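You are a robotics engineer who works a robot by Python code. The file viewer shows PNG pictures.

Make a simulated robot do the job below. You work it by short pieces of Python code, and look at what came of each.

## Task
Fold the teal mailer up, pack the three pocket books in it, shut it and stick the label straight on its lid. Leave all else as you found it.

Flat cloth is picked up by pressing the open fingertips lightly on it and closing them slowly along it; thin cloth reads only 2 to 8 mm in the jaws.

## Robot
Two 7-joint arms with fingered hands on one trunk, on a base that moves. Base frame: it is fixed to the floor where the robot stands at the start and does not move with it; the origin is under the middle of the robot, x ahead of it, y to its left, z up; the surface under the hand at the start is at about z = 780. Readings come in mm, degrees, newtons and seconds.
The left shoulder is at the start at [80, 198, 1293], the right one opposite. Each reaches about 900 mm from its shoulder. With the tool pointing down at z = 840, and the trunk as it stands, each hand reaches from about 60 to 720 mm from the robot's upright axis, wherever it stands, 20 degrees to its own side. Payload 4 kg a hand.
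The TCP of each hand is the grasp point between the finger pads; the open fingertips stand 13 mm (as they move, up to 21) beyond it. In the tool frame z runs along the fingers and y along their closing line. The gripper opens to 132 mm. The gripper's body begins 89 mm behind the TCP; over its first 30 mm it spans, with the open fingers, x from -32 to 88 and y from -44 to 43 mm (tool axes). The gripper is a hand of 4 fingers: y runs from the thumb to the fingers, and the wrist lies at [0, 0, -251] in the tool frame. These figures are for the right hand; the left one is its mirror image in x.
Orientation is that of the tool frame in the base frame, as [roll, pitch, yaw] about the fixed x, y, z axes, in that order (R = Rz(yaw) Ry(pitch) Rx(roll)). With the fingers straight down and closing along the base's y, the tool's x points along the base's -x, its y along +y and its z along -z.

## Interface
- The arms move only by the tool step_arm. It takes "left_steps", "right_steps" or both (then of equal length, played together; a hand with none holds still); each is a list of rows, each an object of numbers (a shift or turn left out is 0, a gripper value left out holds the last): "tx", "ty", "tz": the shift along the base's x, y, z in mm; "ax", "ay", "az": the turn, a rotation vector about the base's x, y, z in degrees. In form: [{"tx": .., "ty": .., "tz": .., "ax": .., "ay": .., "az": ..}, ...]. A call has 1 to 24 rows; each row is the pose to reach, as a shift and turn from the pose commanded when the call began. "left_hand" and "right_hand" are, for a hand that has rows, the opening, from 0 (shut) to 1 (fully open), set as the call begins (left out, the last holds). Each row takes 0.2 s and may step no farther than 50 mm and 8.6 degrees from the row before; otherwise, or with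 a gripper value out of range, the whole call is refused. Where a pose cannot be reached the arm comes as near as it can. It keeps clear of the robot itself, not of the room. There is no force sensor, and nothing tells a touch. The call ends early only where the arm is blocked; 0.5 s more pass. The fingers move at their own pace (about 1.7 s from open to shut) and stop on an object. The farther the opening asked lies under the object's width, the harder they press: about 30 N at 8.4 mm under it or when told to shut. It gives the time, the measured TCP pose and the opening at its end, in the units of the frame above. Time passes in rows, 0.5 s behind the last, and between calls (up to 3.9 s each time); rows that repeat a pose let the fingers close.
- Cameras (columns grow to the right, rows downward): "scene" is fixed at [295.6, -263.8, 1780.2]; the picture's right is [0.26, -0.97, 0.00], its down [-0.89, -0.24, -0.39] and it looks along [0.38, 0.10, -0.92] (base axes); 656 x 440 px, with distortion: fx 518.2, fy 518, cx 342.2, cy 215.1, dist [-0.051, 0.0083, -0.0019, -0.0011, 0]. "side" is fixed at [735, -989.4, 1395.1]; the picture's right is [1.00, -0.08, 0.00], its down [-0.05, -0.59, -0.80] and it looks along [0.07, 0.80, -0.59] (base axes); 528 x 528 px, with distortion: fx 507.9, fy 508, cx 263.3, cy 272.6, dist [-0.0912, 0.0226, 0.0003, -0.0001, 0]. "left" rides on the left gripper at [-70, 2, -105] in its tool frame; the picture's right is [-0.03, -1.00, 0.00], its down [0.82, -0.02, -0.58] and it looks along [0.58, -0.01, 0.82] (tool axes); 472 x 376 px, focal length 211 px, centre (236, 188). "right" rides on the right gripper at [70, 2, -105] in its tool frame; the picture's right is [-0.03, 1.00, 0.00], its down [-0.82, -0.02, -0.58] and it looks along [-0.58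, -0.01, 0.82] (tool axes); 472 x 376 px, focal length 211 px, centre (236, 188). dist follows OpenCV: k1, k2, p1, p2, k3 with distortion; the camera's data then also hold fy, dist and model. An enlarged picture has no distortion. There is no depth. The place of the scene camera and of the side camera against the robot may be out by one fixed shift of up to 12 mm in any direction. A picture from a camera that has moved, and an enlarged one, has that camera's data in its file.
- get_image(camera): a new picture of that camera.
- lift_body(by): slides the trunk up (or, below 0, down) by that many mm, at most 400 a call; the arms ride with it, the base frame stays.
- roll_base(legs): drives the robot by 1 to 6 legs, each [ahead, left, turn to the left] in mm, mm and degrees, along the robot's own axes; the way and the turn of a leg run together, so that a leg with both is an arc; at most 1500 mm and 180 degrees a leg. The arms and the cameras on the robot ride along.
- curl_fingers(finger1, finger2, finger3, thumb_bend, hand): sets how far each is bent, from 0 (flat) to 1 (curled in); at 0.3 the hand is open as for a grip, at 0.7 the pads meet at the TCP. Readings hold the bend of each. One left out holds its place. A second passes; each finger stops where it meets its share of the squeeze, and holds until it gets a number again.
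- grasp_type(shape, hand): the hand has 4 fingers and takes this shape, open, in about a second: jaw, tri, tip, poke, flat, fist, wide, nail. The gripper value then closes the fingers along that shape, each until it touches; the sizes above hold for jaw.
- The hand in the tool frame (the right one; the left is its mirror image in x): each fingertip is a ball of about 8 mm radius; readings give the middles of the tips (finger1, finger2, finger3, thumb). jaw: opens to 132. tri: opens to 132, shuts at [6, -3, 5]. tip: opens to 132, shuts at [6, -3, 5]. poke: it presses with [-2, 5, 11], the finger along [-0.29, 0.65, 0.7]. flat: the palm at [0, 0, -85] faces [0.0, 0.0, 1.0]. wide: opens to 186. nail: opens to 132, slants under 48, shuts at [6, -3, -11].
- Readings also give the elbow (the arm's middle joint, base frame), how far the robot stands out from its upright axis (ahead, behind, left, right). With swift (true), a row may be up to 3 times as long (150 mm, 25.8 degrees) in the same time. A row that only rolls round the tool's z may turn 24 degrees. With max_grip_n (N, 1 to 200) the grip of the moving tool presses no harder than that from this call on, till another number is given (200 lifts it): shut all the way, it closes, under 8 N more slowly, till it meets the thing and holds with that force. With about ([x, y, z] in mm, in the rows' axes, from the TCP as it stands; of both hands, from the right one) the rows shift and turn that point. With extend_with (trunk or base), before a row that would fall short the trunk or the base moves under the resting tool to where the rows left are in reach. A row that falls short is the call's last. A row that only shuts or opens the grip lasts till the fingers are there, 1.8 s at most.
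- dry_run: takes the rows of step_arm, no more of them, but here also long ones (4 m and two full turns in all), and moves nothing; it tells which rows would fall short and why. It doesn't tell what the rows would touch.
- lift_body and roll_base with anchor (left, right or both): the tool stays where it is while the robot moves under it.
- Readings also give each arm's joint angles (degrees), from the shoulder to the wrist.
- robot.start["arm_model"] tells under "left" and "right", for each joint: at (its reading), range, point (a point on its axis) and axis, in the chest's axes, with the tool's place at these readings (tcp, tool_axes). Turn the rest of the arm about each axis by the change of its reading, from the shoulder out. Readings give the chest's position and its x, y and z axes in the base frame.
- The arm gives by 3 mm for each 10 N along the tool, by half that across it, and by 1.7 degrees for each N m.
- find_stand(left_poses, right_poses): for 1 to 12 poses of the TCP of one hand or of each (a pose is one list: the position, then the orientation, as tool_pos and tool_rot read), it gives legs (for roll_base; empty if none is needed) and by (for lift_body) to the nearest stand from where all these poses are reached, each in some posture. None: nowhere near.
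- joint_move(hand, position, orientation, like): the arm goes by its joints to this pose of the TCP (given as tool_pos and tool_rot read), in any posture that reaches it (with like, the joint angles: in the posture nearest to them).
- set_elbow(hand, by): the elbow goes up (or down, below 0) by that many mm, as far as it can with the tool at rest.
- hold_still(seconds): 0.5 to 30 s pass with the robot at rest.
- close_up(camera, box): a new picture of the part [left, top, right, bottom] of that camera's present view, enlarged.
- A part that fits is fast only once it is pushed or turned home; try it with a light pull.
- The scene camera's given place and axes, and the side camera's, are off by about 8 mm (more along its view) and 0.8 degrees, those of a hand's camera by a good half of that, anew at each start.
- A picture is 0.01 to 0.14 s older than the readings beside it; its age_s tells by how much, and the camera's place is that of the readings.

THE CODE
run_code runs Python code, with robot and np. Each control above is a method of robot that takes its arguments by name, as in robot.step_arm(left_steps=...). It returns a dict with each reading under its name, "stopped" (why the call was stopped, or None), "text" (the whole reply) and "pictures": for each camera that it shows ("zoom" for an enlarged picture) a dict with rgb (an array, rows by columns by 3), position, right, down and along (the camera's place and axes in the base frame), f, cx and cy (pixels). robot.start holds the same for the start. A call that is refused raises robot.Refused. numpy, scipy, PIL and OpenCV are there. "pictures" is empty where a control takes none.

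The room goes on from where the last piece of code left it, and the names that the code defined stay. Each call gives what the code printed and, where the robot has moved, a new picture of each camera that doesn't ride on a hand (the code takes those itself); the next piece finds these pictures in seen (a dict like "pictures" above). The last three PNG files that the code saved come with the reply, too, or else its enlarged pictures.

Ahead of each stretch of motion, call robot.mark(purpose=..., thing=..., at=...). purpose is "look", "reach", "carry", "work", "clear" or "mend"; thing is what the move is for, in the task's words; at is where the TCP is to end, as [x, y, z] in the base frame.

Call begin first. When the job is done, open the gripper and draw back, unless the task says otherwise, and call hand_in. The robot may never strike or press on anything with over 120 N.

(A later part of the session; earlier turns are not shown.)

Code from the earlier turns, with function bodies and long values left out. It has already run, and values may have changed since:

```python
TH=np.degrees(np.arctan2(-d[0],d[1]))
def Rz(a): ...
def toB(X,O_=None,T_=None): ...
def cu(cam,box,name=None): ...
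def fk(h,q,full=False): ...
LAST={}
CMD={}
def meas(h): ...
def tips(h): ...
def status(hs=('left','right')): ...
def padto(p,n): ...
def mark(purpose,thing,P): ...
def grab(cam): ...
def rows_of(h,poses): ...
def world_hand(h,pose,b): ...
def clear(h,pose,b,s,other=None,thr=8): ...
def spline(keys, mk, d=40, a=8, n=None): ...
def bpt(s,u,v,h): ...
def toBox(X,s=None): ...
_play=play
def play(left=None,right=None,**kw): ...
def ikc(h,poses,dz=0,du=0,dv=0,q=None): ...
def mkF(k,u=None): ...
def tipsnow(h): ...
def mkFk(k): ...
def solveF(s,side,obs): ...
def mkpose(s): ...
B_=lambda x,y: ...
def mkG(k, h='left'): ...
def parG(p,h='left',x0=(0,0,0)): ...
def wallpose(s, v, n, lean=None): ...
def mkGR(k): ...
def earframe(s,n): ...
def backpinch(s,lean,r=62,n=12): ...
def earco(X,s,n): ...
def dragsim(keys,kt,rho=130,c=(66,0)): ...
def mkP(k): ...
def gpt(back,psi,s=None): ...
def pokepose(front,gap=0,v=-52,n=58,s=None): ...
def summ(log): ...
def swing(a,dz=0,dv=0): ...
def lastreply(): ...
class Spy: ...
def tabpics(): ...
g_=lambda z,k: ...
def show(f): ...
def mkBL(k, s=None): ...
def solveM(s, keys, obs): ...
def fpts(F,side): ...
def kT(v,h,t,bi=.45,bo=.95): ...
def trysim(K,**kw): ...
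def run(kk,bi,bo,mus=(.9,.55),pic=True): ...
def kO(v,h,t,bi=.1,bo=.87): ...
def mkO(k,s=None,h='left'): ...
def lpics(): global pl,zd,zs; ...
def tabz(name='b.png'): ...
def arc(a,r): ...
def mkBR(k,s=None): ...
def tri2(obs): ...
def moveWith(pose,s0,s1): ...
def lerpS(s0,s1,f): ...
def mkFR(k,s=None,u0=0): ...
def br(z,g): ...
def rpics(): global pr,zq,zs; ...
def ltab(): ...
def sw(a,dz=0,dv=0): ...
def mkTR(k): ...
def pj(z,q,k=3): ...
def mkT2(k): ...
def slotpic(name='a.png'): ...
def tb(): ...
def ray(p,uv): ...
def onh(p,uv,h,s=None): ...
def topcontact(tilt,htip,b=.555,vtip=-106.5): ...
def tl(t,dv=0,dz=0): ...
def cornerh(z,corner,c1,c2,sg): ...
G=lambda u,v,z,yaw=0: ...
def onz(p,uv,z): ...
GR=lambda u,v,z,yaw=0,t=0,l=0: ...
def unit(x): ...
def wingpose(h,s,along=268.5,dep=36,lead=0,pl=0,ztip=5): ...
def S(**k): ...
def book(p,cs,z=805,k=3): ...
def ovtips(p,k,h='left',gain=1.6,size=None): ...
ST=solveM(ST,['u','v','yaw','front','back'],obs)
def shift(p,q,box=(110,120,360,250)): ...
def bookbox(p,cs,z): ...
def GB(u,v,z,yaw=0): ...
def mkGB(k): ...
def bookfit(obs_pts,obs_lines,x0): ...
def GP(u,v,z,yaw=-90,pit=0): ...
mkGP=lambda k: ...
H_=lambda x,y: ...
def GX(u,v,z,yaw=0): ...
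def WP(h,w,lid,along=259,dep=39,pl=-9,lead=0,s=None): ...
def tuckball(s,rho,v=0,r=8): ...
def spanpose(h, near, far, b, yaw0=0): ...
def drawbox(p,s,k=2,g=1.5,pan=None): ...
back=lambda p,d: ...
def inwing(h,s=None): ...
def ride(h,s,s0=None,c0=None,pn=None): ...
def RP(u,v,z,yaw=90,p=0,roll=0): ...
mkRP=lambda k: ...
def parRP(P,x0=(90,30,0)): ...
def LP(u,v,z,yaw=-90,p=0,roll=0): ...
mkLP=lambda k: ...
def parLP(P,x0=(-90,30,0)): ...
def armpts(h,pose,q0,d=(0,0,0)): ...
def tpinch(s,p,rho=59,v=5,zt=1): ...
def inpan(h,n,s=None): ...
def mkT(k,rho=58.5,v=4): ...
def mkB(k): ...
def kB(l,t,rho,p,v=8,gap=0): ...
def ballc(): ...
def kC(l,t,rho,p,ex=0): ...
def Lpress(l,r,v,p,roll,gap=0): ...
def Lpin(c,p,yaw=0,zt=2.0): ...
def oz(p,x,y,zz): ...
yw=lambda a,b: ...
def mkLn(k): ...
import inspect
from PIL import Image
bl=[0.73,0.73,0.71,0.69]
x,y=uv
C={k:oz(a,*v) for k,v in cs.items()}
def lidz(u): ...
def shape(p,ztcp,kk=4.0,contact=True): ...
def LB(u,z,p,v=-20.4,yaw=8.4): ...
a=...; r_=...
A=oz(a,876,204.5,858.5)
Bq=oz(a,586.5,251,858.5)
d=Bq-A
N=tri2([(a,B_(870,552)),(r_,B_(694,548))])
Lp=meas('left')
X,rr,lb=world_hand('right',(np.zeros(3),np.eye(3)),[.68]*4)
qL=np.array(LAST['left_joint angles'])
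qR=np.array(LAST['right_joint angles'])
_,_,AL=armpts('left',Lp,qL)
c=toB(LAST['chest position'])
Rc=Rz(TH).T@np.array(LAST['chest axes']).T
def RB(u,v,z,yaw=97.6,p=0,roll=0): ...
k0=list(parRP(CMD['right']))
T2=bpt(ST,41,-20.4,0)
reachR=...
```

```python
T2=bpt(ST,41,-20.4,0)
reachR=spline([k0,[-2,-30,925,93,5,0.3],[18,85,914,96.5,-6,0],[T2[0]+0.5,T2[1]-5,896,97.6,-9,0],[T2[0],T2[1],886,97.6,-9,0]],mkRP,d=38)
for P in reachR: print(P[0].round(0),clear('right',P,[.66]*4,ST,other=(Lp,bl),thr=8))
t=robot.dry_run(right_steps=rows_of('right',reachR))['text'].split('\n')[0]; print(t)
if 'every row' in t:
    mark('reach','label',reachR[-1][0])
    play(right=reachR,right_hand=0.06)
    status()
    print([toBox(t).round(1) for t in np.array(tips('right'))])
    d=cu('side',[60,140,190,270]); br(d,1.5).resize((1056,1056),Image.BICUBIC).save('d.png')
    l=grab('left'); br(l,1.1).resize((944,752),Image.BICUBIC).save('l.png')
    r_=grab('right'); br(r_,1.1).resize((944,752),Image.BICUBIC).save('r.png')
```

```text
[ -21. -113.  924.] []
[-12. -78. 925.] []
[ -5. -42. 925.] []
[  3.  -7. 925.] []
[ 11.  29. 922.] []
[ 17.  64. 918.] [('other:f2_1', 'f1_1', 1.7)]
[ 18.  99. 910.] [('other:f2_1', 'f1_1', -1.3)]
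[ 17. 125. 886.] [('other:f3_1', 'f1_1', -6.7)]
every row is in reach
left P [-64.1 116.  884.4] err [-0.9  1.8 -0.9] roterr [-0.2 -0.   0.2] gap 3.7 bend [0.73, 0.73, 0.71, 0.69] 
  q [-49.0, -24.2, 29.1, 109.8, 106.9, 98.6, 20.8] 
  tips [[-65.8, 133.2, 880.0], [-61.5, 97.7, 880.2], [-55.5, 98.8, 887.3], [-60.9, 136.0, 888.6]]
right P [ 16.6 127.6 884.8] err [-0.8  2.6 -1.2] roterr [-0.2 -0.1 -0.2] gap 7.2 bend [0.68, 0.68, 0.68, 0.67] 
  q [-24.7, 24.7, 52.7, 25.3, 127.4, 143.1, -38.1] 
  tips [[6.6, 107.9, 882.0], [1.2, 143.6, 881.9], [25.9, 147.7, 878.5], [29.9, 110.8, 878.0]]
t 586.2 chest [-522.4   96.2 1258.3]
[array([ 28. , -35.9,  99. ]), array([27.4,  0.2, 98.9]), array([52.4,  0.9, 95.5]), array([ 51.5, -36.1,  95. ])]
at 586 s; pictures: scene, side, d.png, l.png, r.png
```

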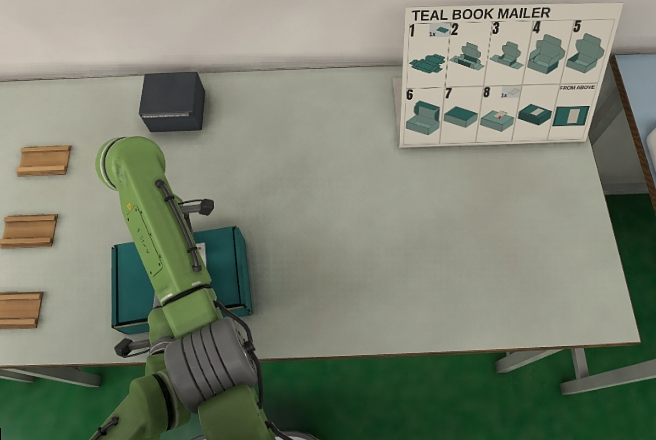

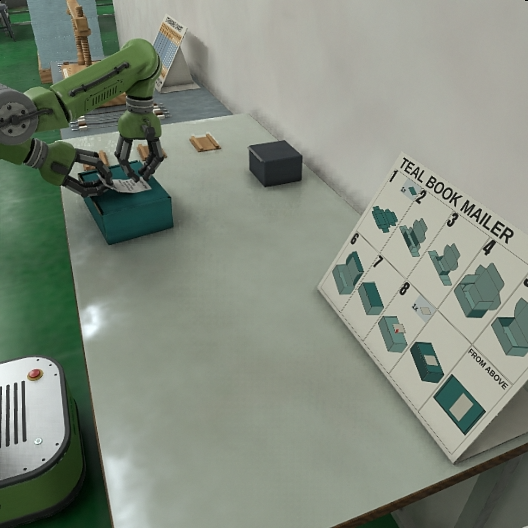

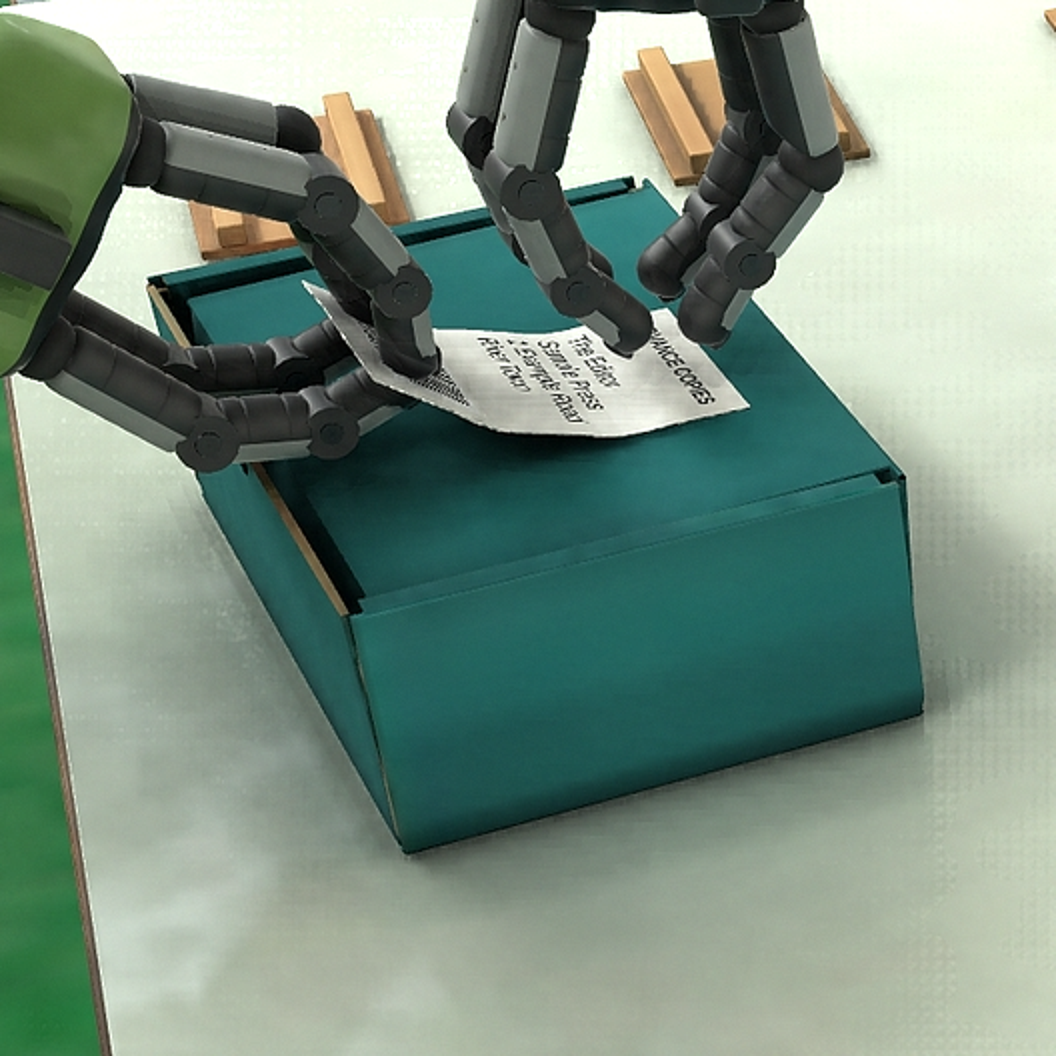

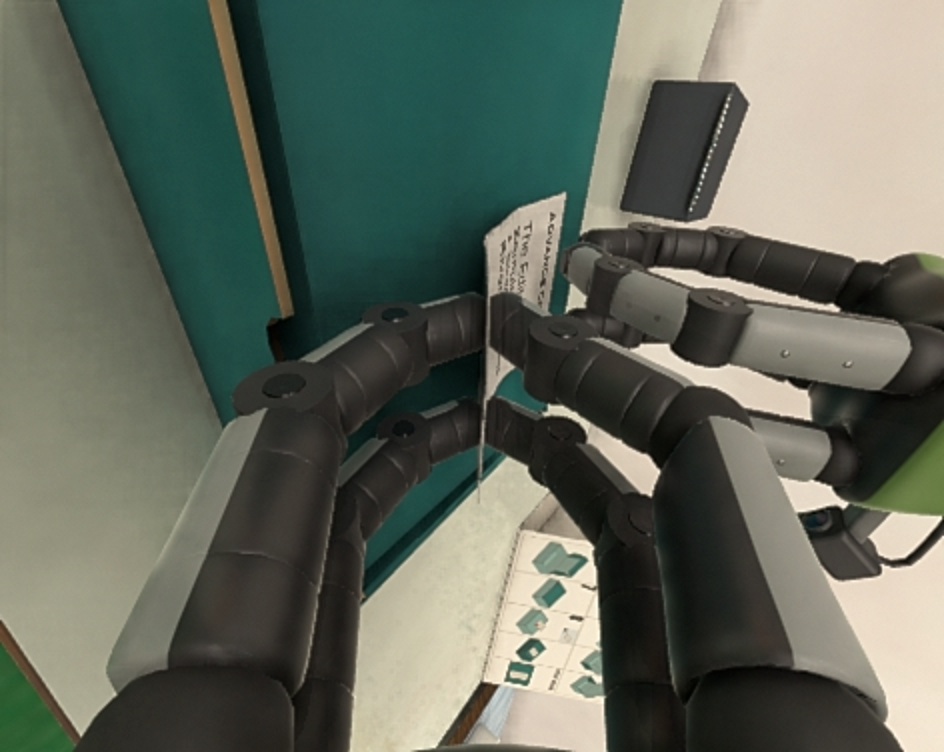

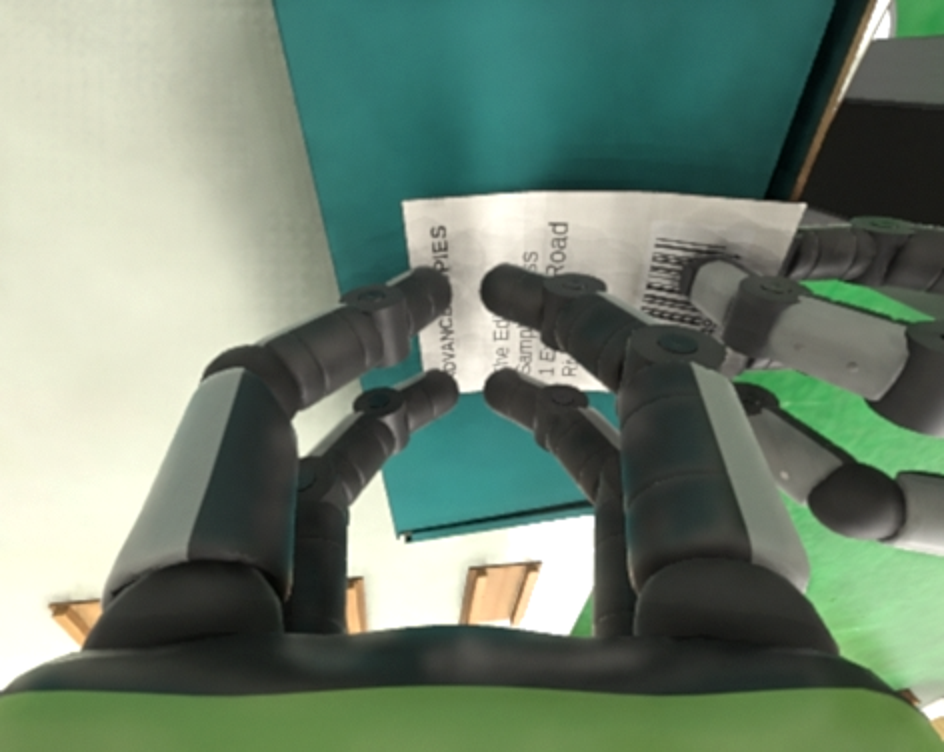

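```python
pr=[RB(38.5,-22.3,880.5,97.6,-7.5),RB(38,-22.6,876,97.6,-6),RB(38,-22.6,873,97.6,-6),RB(38,-22.6,870,97.6,-6)]
print(clear('right',pr[-1],[.68]*4,None,other=(meas('left'),bl),thr=8))
mark('work','label',pr[-1][0])
play(right=pr)
status()
print([toBox(t).round(1) for t in np.array(tips('right'))])
d=cu('side',[60,140,190,270]); br(d,1.5).resize((1056,1056),Image.BICUBIC).save('d.png')
r_=grab('right'); br(r_,1.1).resize((944,752),Image.BICUBIC).save('r.png')
```

```text
[('other:f3_1', 'f1_0', -17.0)]
left P [-64.2 115.9 884.4] err [-0.9  1.7 -0.9] roterr [-0.2 -0.   0.2] gap 3.7 bend [0.73, 0.73, 0.71, 0.69] 
  q [-49.0, -22.9, 27.0, 110.9, 106.8, 98.8, 20.5] 
  tips [[-65.9, 133.1, 880.0], [-61.5, 97.6, 880.2], [-55.5, 98.7, 887.3], [-61.2, 135.9, 887.2]]
right P [ 14.  123.  873.7] err [-0.7  0.6  3.7] roterr [-0.4  0.  -0.1] gap 8.0 bend [0.68, 0.68, 0.68, 0.67] 
  q [-25.1, 19.5, 59.3, 21.7, 132.4, 134.4, -31.9] 
  tips [[4.2, 103.3, 870.4], [-1.3, 138.9, 870.0], [21.7, 142.6, 867.7], [27.3, 106.5, 867.8]]
t 587.8 chest [-523.9   96.9 1260.3]
[array([ 25. , -40.2,  87.4]), array([24.3, -4.1, 87. ]), array([47.5, -3.5, 84.7]), array([ 48.4, -40. ,  84.8])]
at 588 s; pictures: scene, side, d.png, r.png
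```

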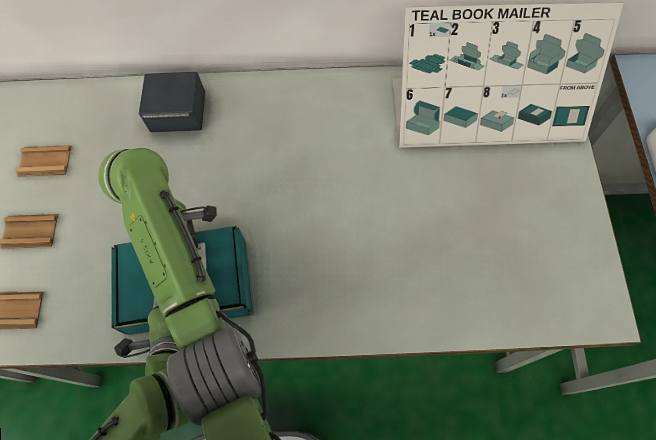

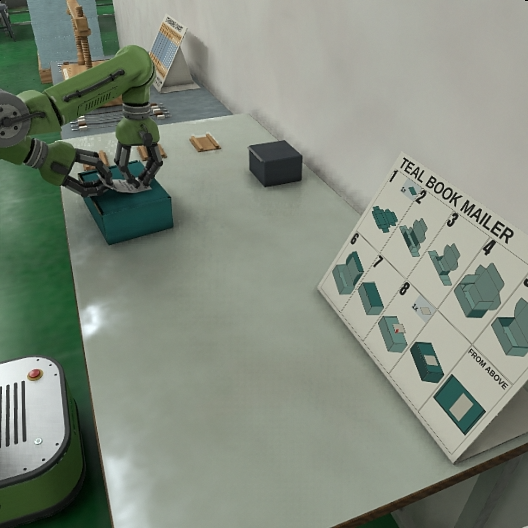

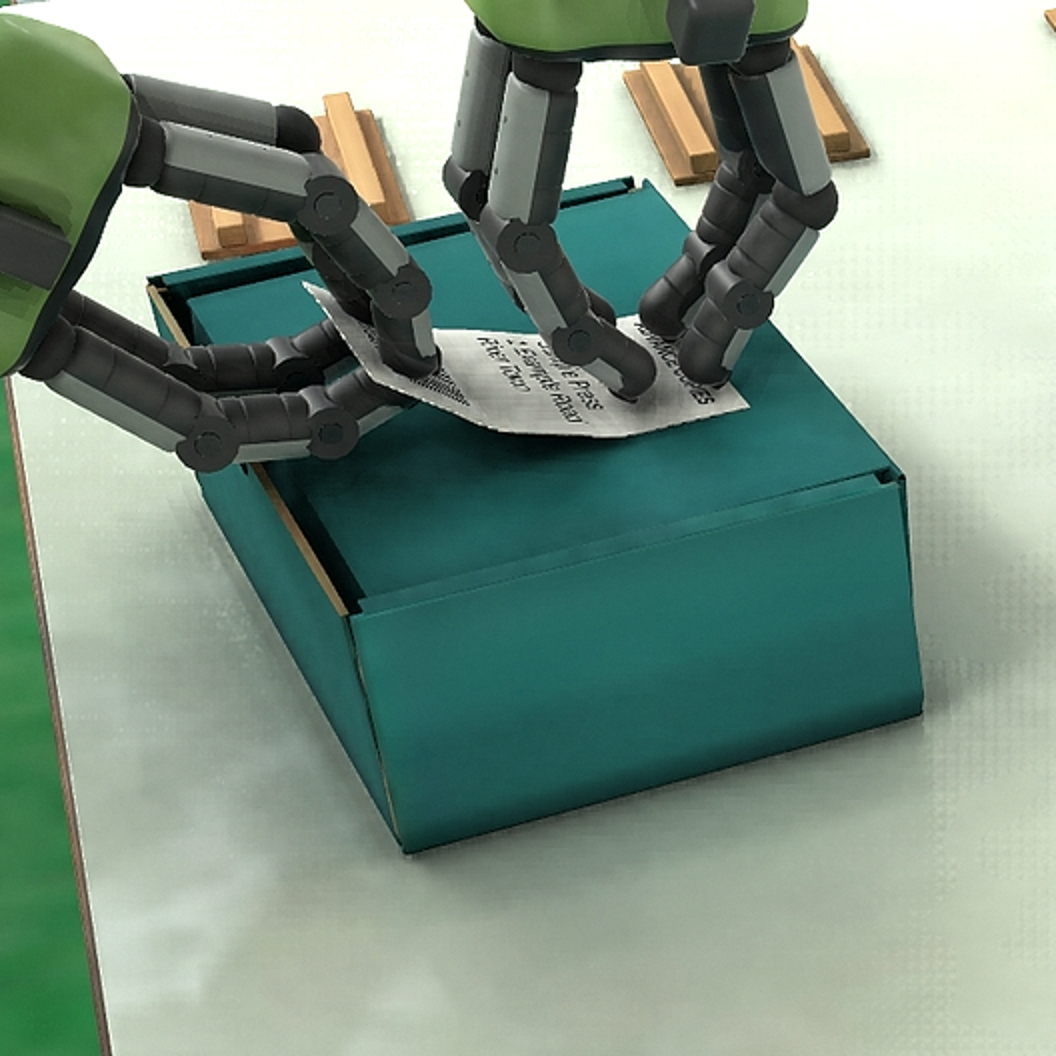

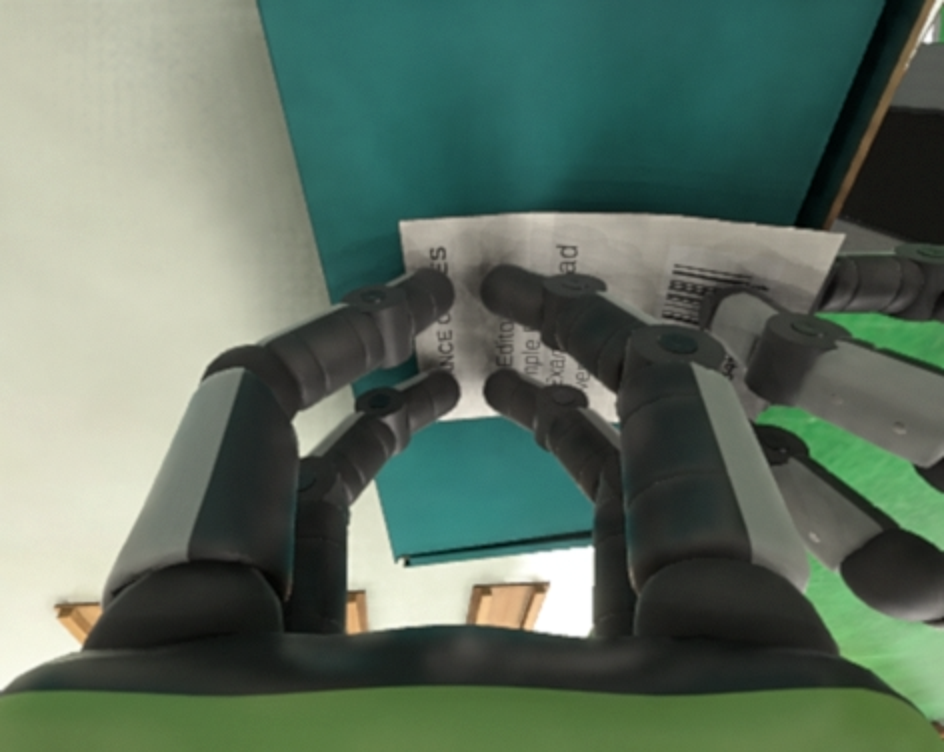

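```python
out1=[LB(-40.4,888,53),LB(-41,889.5,53),LB(-49,894,53.5,-20,7),LB(-61,901,54,-18,4),LB(-74,908,54.5,-11,-1),LB(-84,915,54,4,-6)]
_,_,AR=armpts('right',meas('right'),np.array(LAST['right_joint angles'])); q=np.array(LAST['left_joint angles'])
for P in out1:
    q,ep,AL=armpts('left',P,q); D=np.linalg.norm(AL[:,None]-AR[None],axis=2)
    print(P[0].round(0),q.round(0),D.min().round(0),clear('left',P,[.67]*4,ST,other=(meas('right'),[.68]*4),thr=6))
t=robot.dry_run(left_steps=rows_of('left',out1))['text'].split('\n')[0]; print(t)
```

```text
[-63. 114. 888.] [-49. -22.  26. 111. 107.  99.  19.] 107.0 [('front', 'f0_1', 3.1), ('lid', 'f1_1', 2.3), ('tuck', 'f0_1', 5.1), ('other:f0_0', 'f2_1', -20.3)]
[-64. 114. 890.] [-49. -22.  27. 111. 107. 100.  19.] 106.0 [('front', 'f0_1', 4.2), ('lid', 'f1_1', 3.8), ('other:f0_0', 'f2_1', -19.6)]
[-72. 113. 894.] [-50. -24.  27. 113. 107.  99.  19.] 112.0 [('other:f1_0', 'f3_1', -10.7)]
[-84. 114. 901.] [-51. -27.  28. 116. 108.  98.  18.] 124.0 [('other:f1_0', 'f3_2', 1.1)]
[-98. 119. 908.] [-50. -33.  29. 121. 113.  93.  16.] 140.0 []
[-110.  133.  915.] [-46. -39.  30. 126. 121.  87.  12.] 161.0 []
every row is in reach
at 588 s; pictures: scene, side
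```

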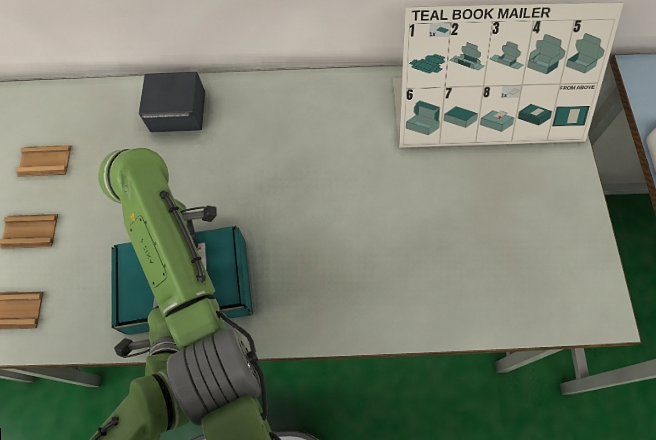

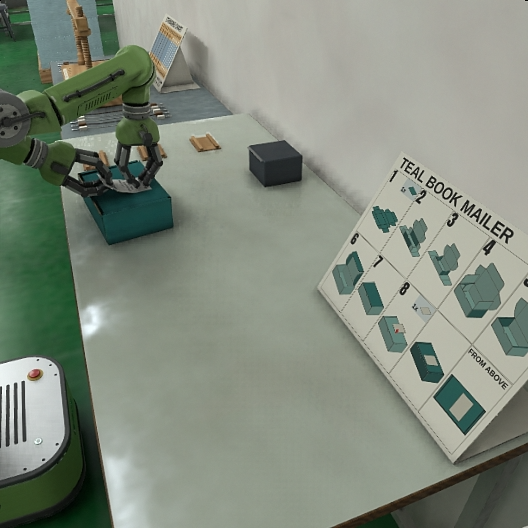

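```python
out1=[LB(-40.4,887.5,53),LB(-41.5,889.5,53),LB(-49,894,53.5,-20,7),LB(-61,901,54,-18,4),LB(-74,908,54.5,-11,-1),LB(-84,915,54,4,-6)]
mark('clear','label',out1[-1][0])
play(left=out1,left_hand=0.06)
status()
d=cu('side',[60,140,190,270]); br(d,1.5).resize((1056,1056),Image.BICUBIC).save('d.png')
r_=grab('right'); br(r_,1.1).resize((944,752),Image.BICUBIC).save('r.png')
l=grab('left'); br(l,1.1).resize((944,752),Image.BICUBIC).save('l.png')
```

```text
left P [-111.9  133.   915.4] err [-2.3  0.4  0.4] roterr [-0.1 -0.3 -0.1] gap 9.2 bend [0.71, 0.71, 0.7, 0.68] 
  q [-47.0, -36.9, 26.6, 129.1, 120.2, 89.6, 10.2] 
  tips [[-110.7, 151.5, 909.2], [-115.1, 115.3, 909.7], [-105.8, 114.9, 922.1], [-101.6, 151.0, 920.0]]
right P [ 14.  123.1 874.1] err [-0.8  0.7  4.1] roterr [-0.5 -0.1 -0.1] gap 6.3 bend [0.68, 0.68, 0.68, 0.69] 
  q [-25.1, 19.7, 61.4, 19.3, 132.5, 134.2, -31.8] 
  tips [[4.2, 103.4, 870.9], [-1.3, 139.1, 870.3], [22.6, 142.4, 868.3], [27.4, 106.1, 866.9]]
t 590.9 chest [-523.4   96.2 1253.9]
at 591 s; pictures: scene, side, d.png, r.png, l.png
```

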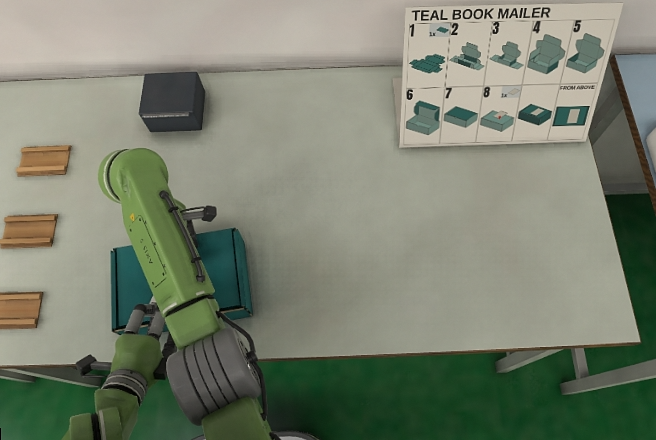

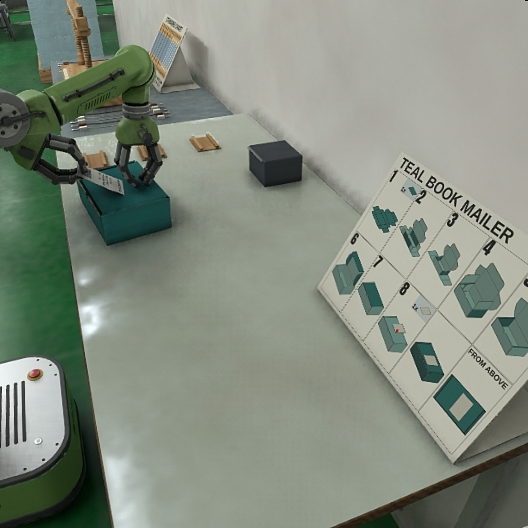

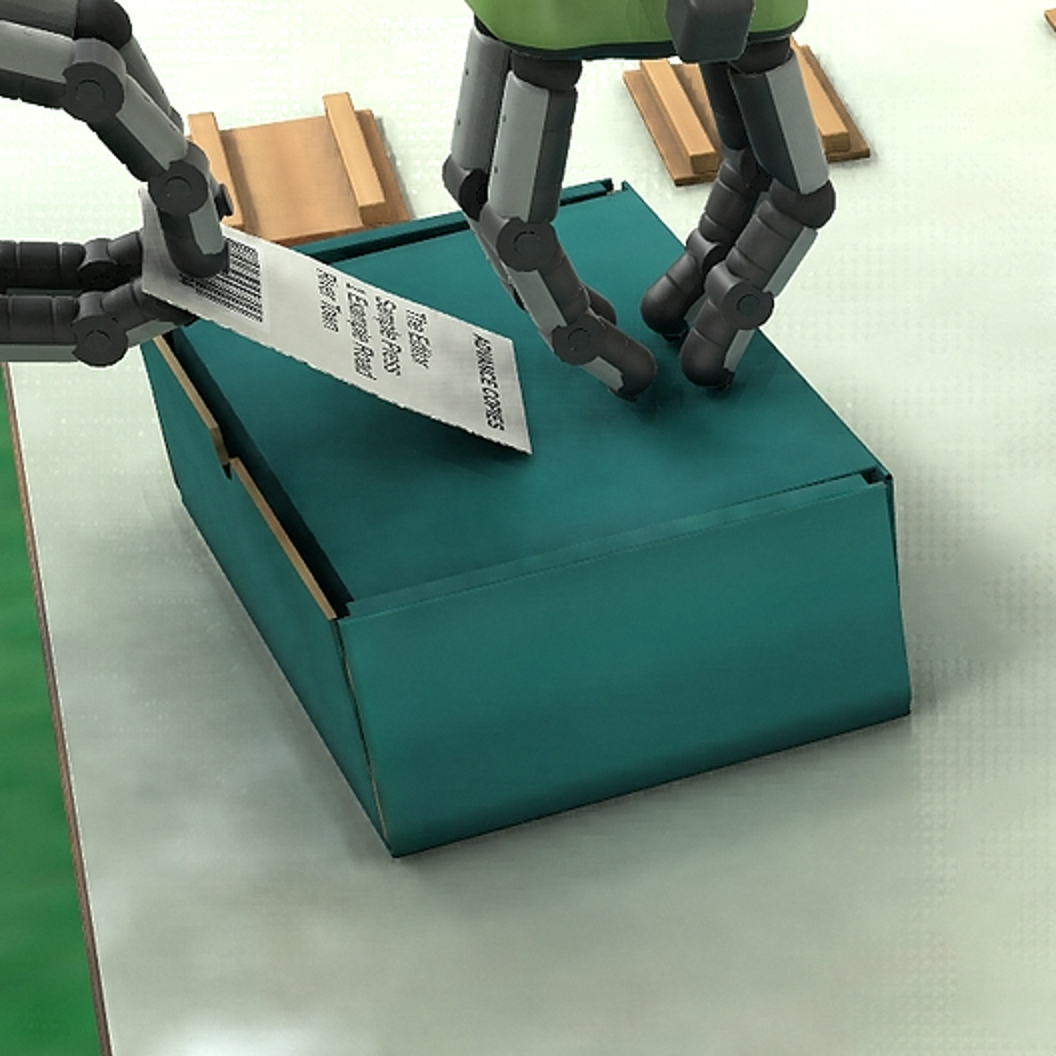

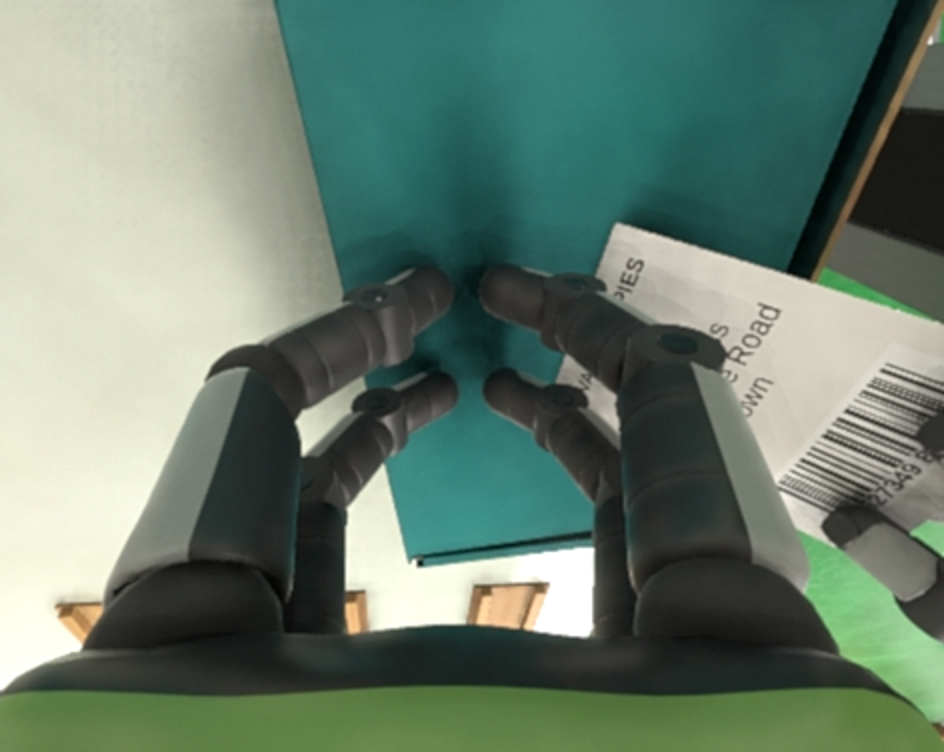

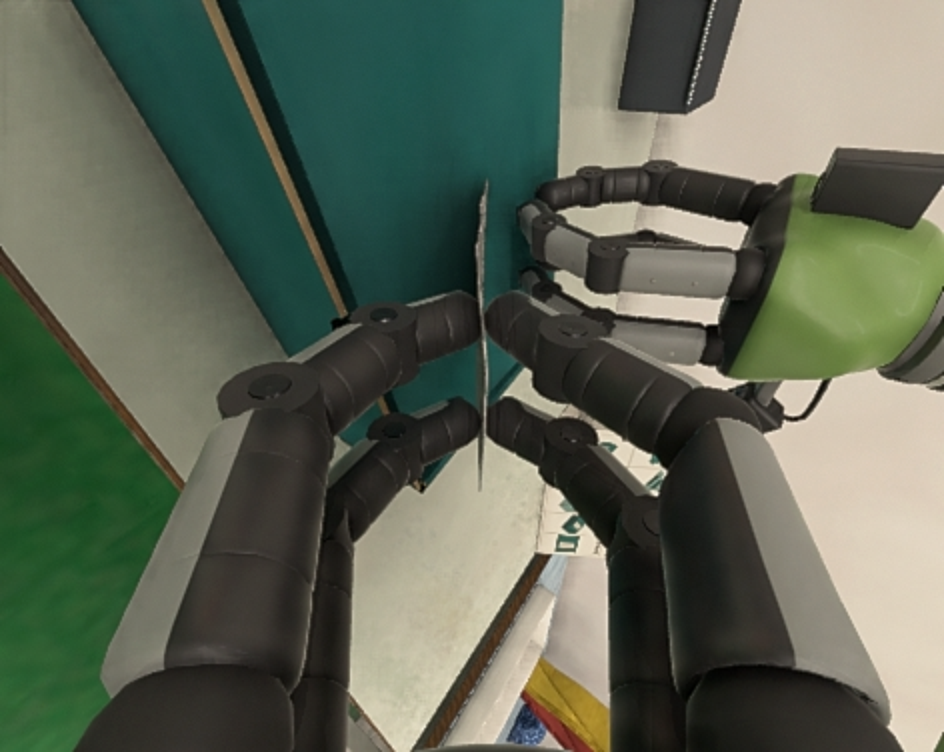

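```python
d=cu('side',[60,140,190,270])
l2=cu('left',[200,120,300,200]); br(l2,1.3).resize((944,752),Image.BICUBIC).save('l2.png')
a=cu('scene',[x-90,y-61,x+90,y+61]); br(a,1.4).resize((1312,888),Image.BICUBIC).save('a.png')
FR=tri2([(d,B_(532,454)),(r_,B_(616,223))]); print(FR,toBox(FR[0]))
FL=tri2([(d,B_(512,339)),(l,B_(486,180))]); print(FL,toBox(FL[0]))
NR=tri2([(d,B_(142,291)),(l,B_(480,490))]); print(NR,toBox(NR[0]))
P=meas('left')
for X in (FR[0],FL[0],NR[0]): print((X-P[0])@P[1])
print([((np.array(t)-P[0])@P[1]).round(1) for t in tips('left')])
```

```text
(array([-28.08,  84.84, 858.28]), array([-1.1, -0.4, -1.1, -0.7])) [ -9.43 -54.19  75.28]
(array([-21.99, 162.7 , 856.64]), array([-1.1,  2.2,  3.4, -1. ])) [ 6.91 22.18 73.64]
(array([-122.3 ,   96.44,  920.29]), array([-0.8,  0.8,  1.2, -0.6])) [-101.29  -30.23  137.29]
[ 38.87  -5.22 105.26]
[-39.2   -2.69 104.31]
[37.5  -0.19 -8.01]
[array([-18.5,   5.5,   3. ]), array([18. ,  5.4,  2.3]), array([ 17.4, -10.1,   2.6]), array([-19. ,  -8.6,   4.1])]
at 591 s; pictures: l2.png, a.png
```

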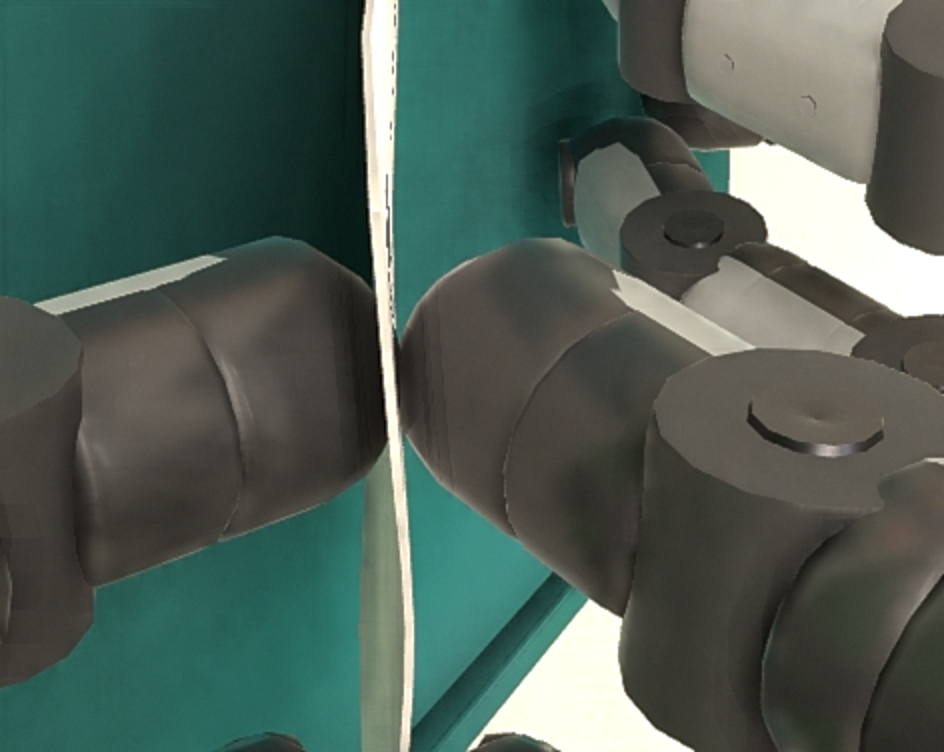

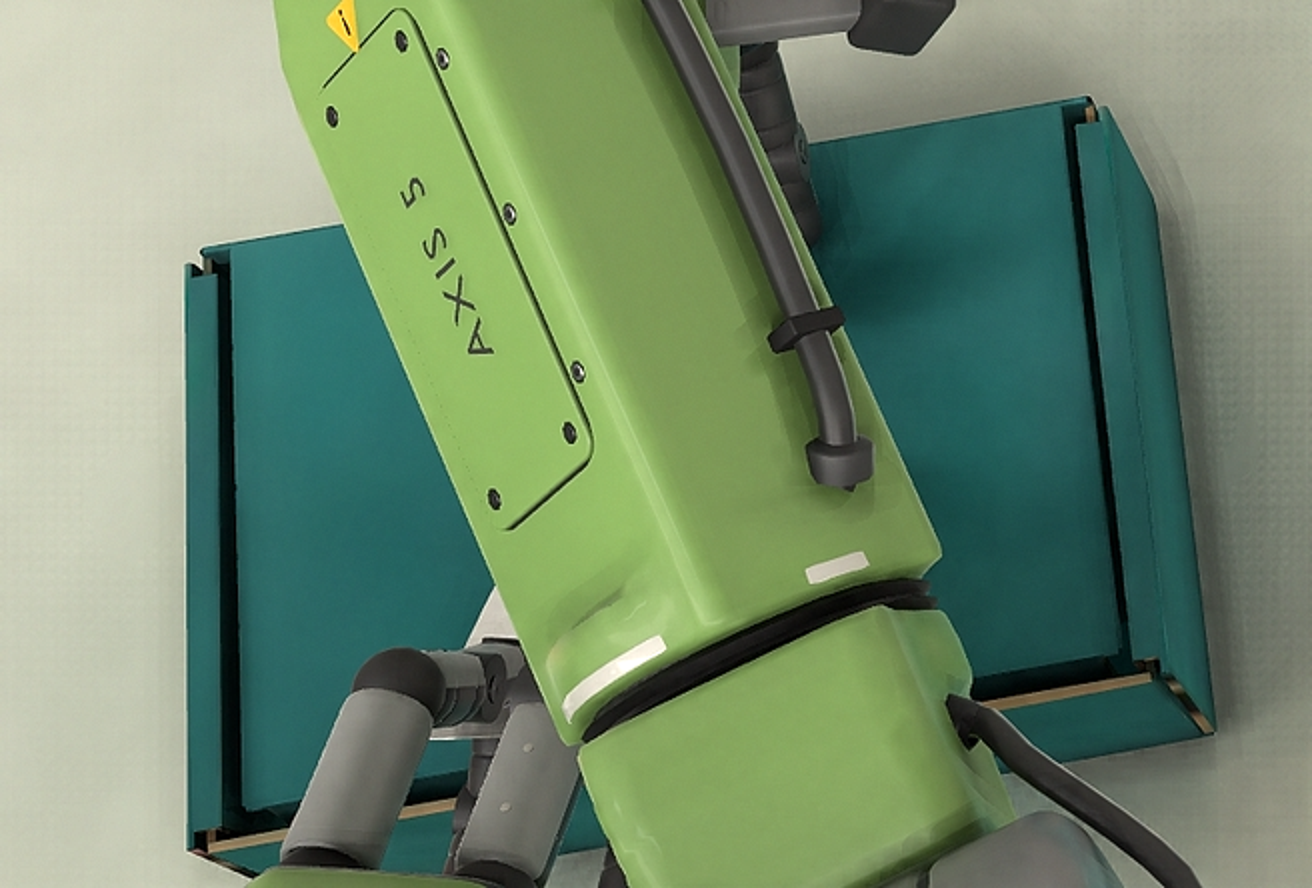

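```python
cs2={'BL':(203,247,859),'BR':(1091,97,859),'FL':(243,809,854),'FR':(1119,652,854)}
C2={k:oz(a,*v) for k,v in cs2.items()}
for k in C2: print(k,toBox(C2[k]),toBox(C[k]))
for p,q in (('BR','BL'),('FR','FL')):
    dd=C2[q]-C2[p]; print(np.degrees(np.arctan2(-dd[0],dd[1])))
m0=np.mean([C[k] for k in C2],0); m1=np.mean([C2[k] for k in C2],0); print(m1-m0)
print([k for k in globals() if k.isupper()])
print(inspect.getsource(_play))
```

```text
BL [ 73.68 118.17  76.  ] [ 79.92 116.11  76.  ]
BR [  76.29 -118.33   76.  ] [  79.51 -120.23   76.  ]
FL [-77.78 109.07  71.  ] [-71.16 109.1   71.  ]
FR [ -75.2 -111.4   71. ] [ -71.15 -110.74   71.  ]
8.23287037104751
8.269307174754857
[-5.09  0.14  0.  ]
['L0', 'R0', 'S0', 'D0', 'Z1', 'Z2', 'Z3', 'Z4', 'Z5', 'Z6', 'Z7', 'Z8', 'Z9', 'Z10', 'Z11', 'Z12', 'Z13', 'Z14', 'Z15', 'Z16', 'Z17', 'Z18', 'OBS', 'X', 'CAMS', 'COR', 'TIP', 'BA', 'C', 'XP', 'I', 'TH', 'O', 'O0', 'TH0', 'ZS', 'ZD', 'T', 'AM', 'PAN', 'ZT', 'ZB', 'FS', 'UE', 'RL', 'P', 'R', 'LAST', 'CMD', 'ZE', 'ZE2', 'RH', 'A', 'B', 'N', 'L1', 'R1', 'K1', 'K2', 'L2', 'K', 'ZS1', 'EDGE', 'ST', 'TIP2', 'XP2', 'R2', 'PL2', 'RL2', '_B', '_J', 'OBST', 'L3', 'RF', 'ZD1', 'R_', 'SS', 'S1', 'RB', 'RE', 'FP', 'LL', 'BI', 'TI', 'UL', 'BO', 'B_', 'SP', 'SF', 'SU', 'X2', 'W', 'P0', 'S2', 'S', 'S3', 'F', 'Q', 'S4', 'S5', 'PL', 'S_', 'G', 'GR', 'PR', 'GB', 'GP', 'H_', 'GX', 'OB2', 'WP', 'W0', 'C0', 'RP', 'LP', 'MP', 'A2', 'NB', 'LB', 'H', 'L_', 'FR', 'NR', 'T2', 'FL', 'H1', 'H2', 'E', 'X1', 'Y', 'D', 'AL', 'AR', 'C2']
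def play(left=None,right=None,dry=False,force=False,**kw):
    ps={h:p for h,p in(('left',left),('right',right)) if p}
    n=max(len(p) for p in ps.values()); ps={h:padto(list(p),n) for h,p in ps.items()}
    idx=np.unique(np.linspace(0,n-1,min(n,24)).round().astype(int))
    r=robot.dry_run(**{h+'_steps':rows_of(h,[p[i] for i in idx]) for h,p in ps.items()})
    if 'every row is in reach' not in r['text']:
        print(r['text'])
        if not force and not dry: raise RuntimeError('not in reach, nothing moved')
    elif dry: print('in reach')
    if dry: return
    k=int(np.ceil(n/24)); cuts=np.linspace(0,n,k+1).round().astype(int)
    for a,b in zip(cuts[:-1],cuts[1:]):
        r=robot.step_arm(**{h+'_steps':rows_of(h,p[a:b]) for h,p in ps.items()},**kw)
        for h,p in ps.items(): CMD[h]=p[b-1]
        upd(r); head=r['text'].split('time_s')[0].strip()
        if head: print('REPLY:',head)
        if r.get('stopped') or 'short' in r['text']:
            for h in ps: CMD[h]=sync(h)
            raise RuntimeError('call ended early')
at 591 s; pictures: none, as the robot has not moved
```

```python
ST=dict(ST); ST['u']=-31.0; ST['v']=139.9; ST['yaw']=8.3
def LB(u,z,p,v=-20.4,yaw=9.1):
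    T2=bpt(ST,u,v,0); return (np.array([T2[0],T2[1],z]),Lpin((0,0,0),p,yaw)[1])
cl=toBox(CMD['left'][0]); cr=toBox(CMD['right'][0]); print(cl,cr)
mL=[LB(cl[0],915.5,54.5,cl[1],-6),LB(cl[0]+1,919,58,cl[1]-1,-5),LB(cl[0]+5,924,63,cl[1]-5,-1.5),LB(-63,928,68,-9,3),LB(-48,929,70,-16,6.5),LB(-35,927.5,70,-19.8,8.6),LB(-28,924,70,-20.4,9.1)]
mR=[RB(cr[0],cr[1],879,97.6,-6),RB(cr[0]+3,-32,890,97.8,-6),RB(50,-62,897,98,-6),RB(53,-95,900,98.3,-6),RB(54,-112,900,98.3,-6)]
mR=padto(mR,len(mL))
ql=np.array(LAST['left_joint angles']); qr=np.array(LAST['right_joint angles'])
for PL_,PR_ in zip(mL,mR):
    ql,_,AL=armpts('left',PL_,ql); qr,_,AR=armpts('right',PR_,qr); D=np.linalg.norm(AL[:,None]-AR[None],axis=2)
    lab=np.array([PL_[0]+PL_[1]@[xx,yy*(zz/105)**2,zz] for xx in (-38,0,38) for zz in (30,60,85,103) for yy in (0,22)])
    X1,r1,_=world_hand('right',PR_,[.68]*4); dl=(np.linalg.norm(lab[:,None]-X1[None],axis=2)-r1[None]).min()
    print(D.min().round(0),dl.round(0),clear('left',PL_,bl,ST,other=(PR_,[.68]*4),thr=0))
play(left=mL,right=mR,dry=True)
```

```text
[-78.91   4.19 132.  ] [ 42.75 -23.9   87.  ]
164.0 26.0 []
174.0 26.0 []
185.0 23.0 []
187.0 17.0 []
176.0 29.0 []
165.0 27.0 []
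165.0 28.0 []
in reach
at 591 s; pictures: scene, side
```

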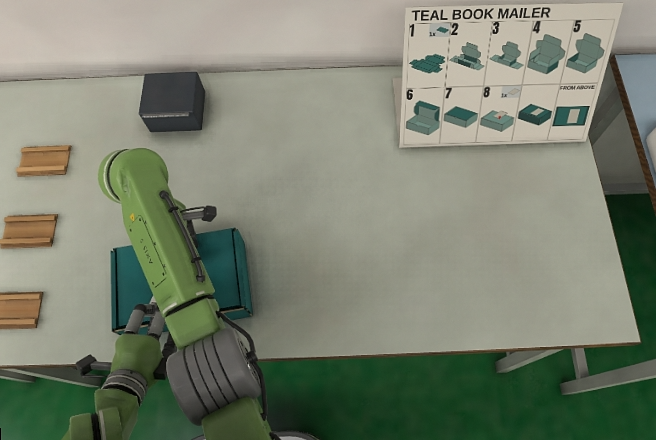

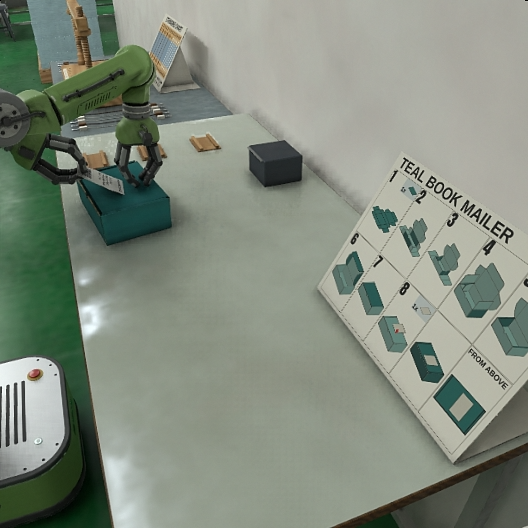

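```python
mark('mend','label',mL[-1][0])
play(left=mL,right=mR,left_hand=0.0)
status()
d=cu('side',[60,140,190,270]); br(d,1.5).resize((1056,1056),Image.BICUBIC).save('d.png')
r_=grab('right'); br(r_,1.1).resize((944,752),Image.BICUBIC).save('r.png')
l=grab('left'); 
a=cu('scene',[x-90,y-61,x+90,y+61]); br(a,1.4).resize((1312,888),Image.BICUBIC).save('a.png')
```

```text
left P [-56.2 116.6 922.3] err [-0.4  0.9 -1.7] roterr [-0.1 -0.2 -0.2] gap 0.0 bend [0.71, 0.72, 0.71, 0.72] 
  q [-54.2, -22.8, 21.1, 113.5, 93.2, 88.7, 33.4] 
  tips [[-57.1, 134.5, 914.7], [-50.8, 99.7, 916.7], [-48.2, 99.1, 926.2], [-55.4, 135.4, 923.9]]
right P [ 38.4  38.2 901.9] err [-0.2  1.4  1.9] roterr [ 0.  -0.   0.1] gap 8.9 bend [0.68, 0.68, 0.68, 0.67] 
  q [-15.6, 18.0, 69.7, 14.8, 128.7, 138.6, -45.6] 
  tips [[28.9, 18.4, 898.5], [22.9, 54.0, 898.3], [46.7, 57.8, 896.3], [52.0, 22.2, 895.1]]
t 593.0 chest [-521.9   96.5 1253.1]
at 593 s; pictures: scene, side, d.png, r.png, a.png
```

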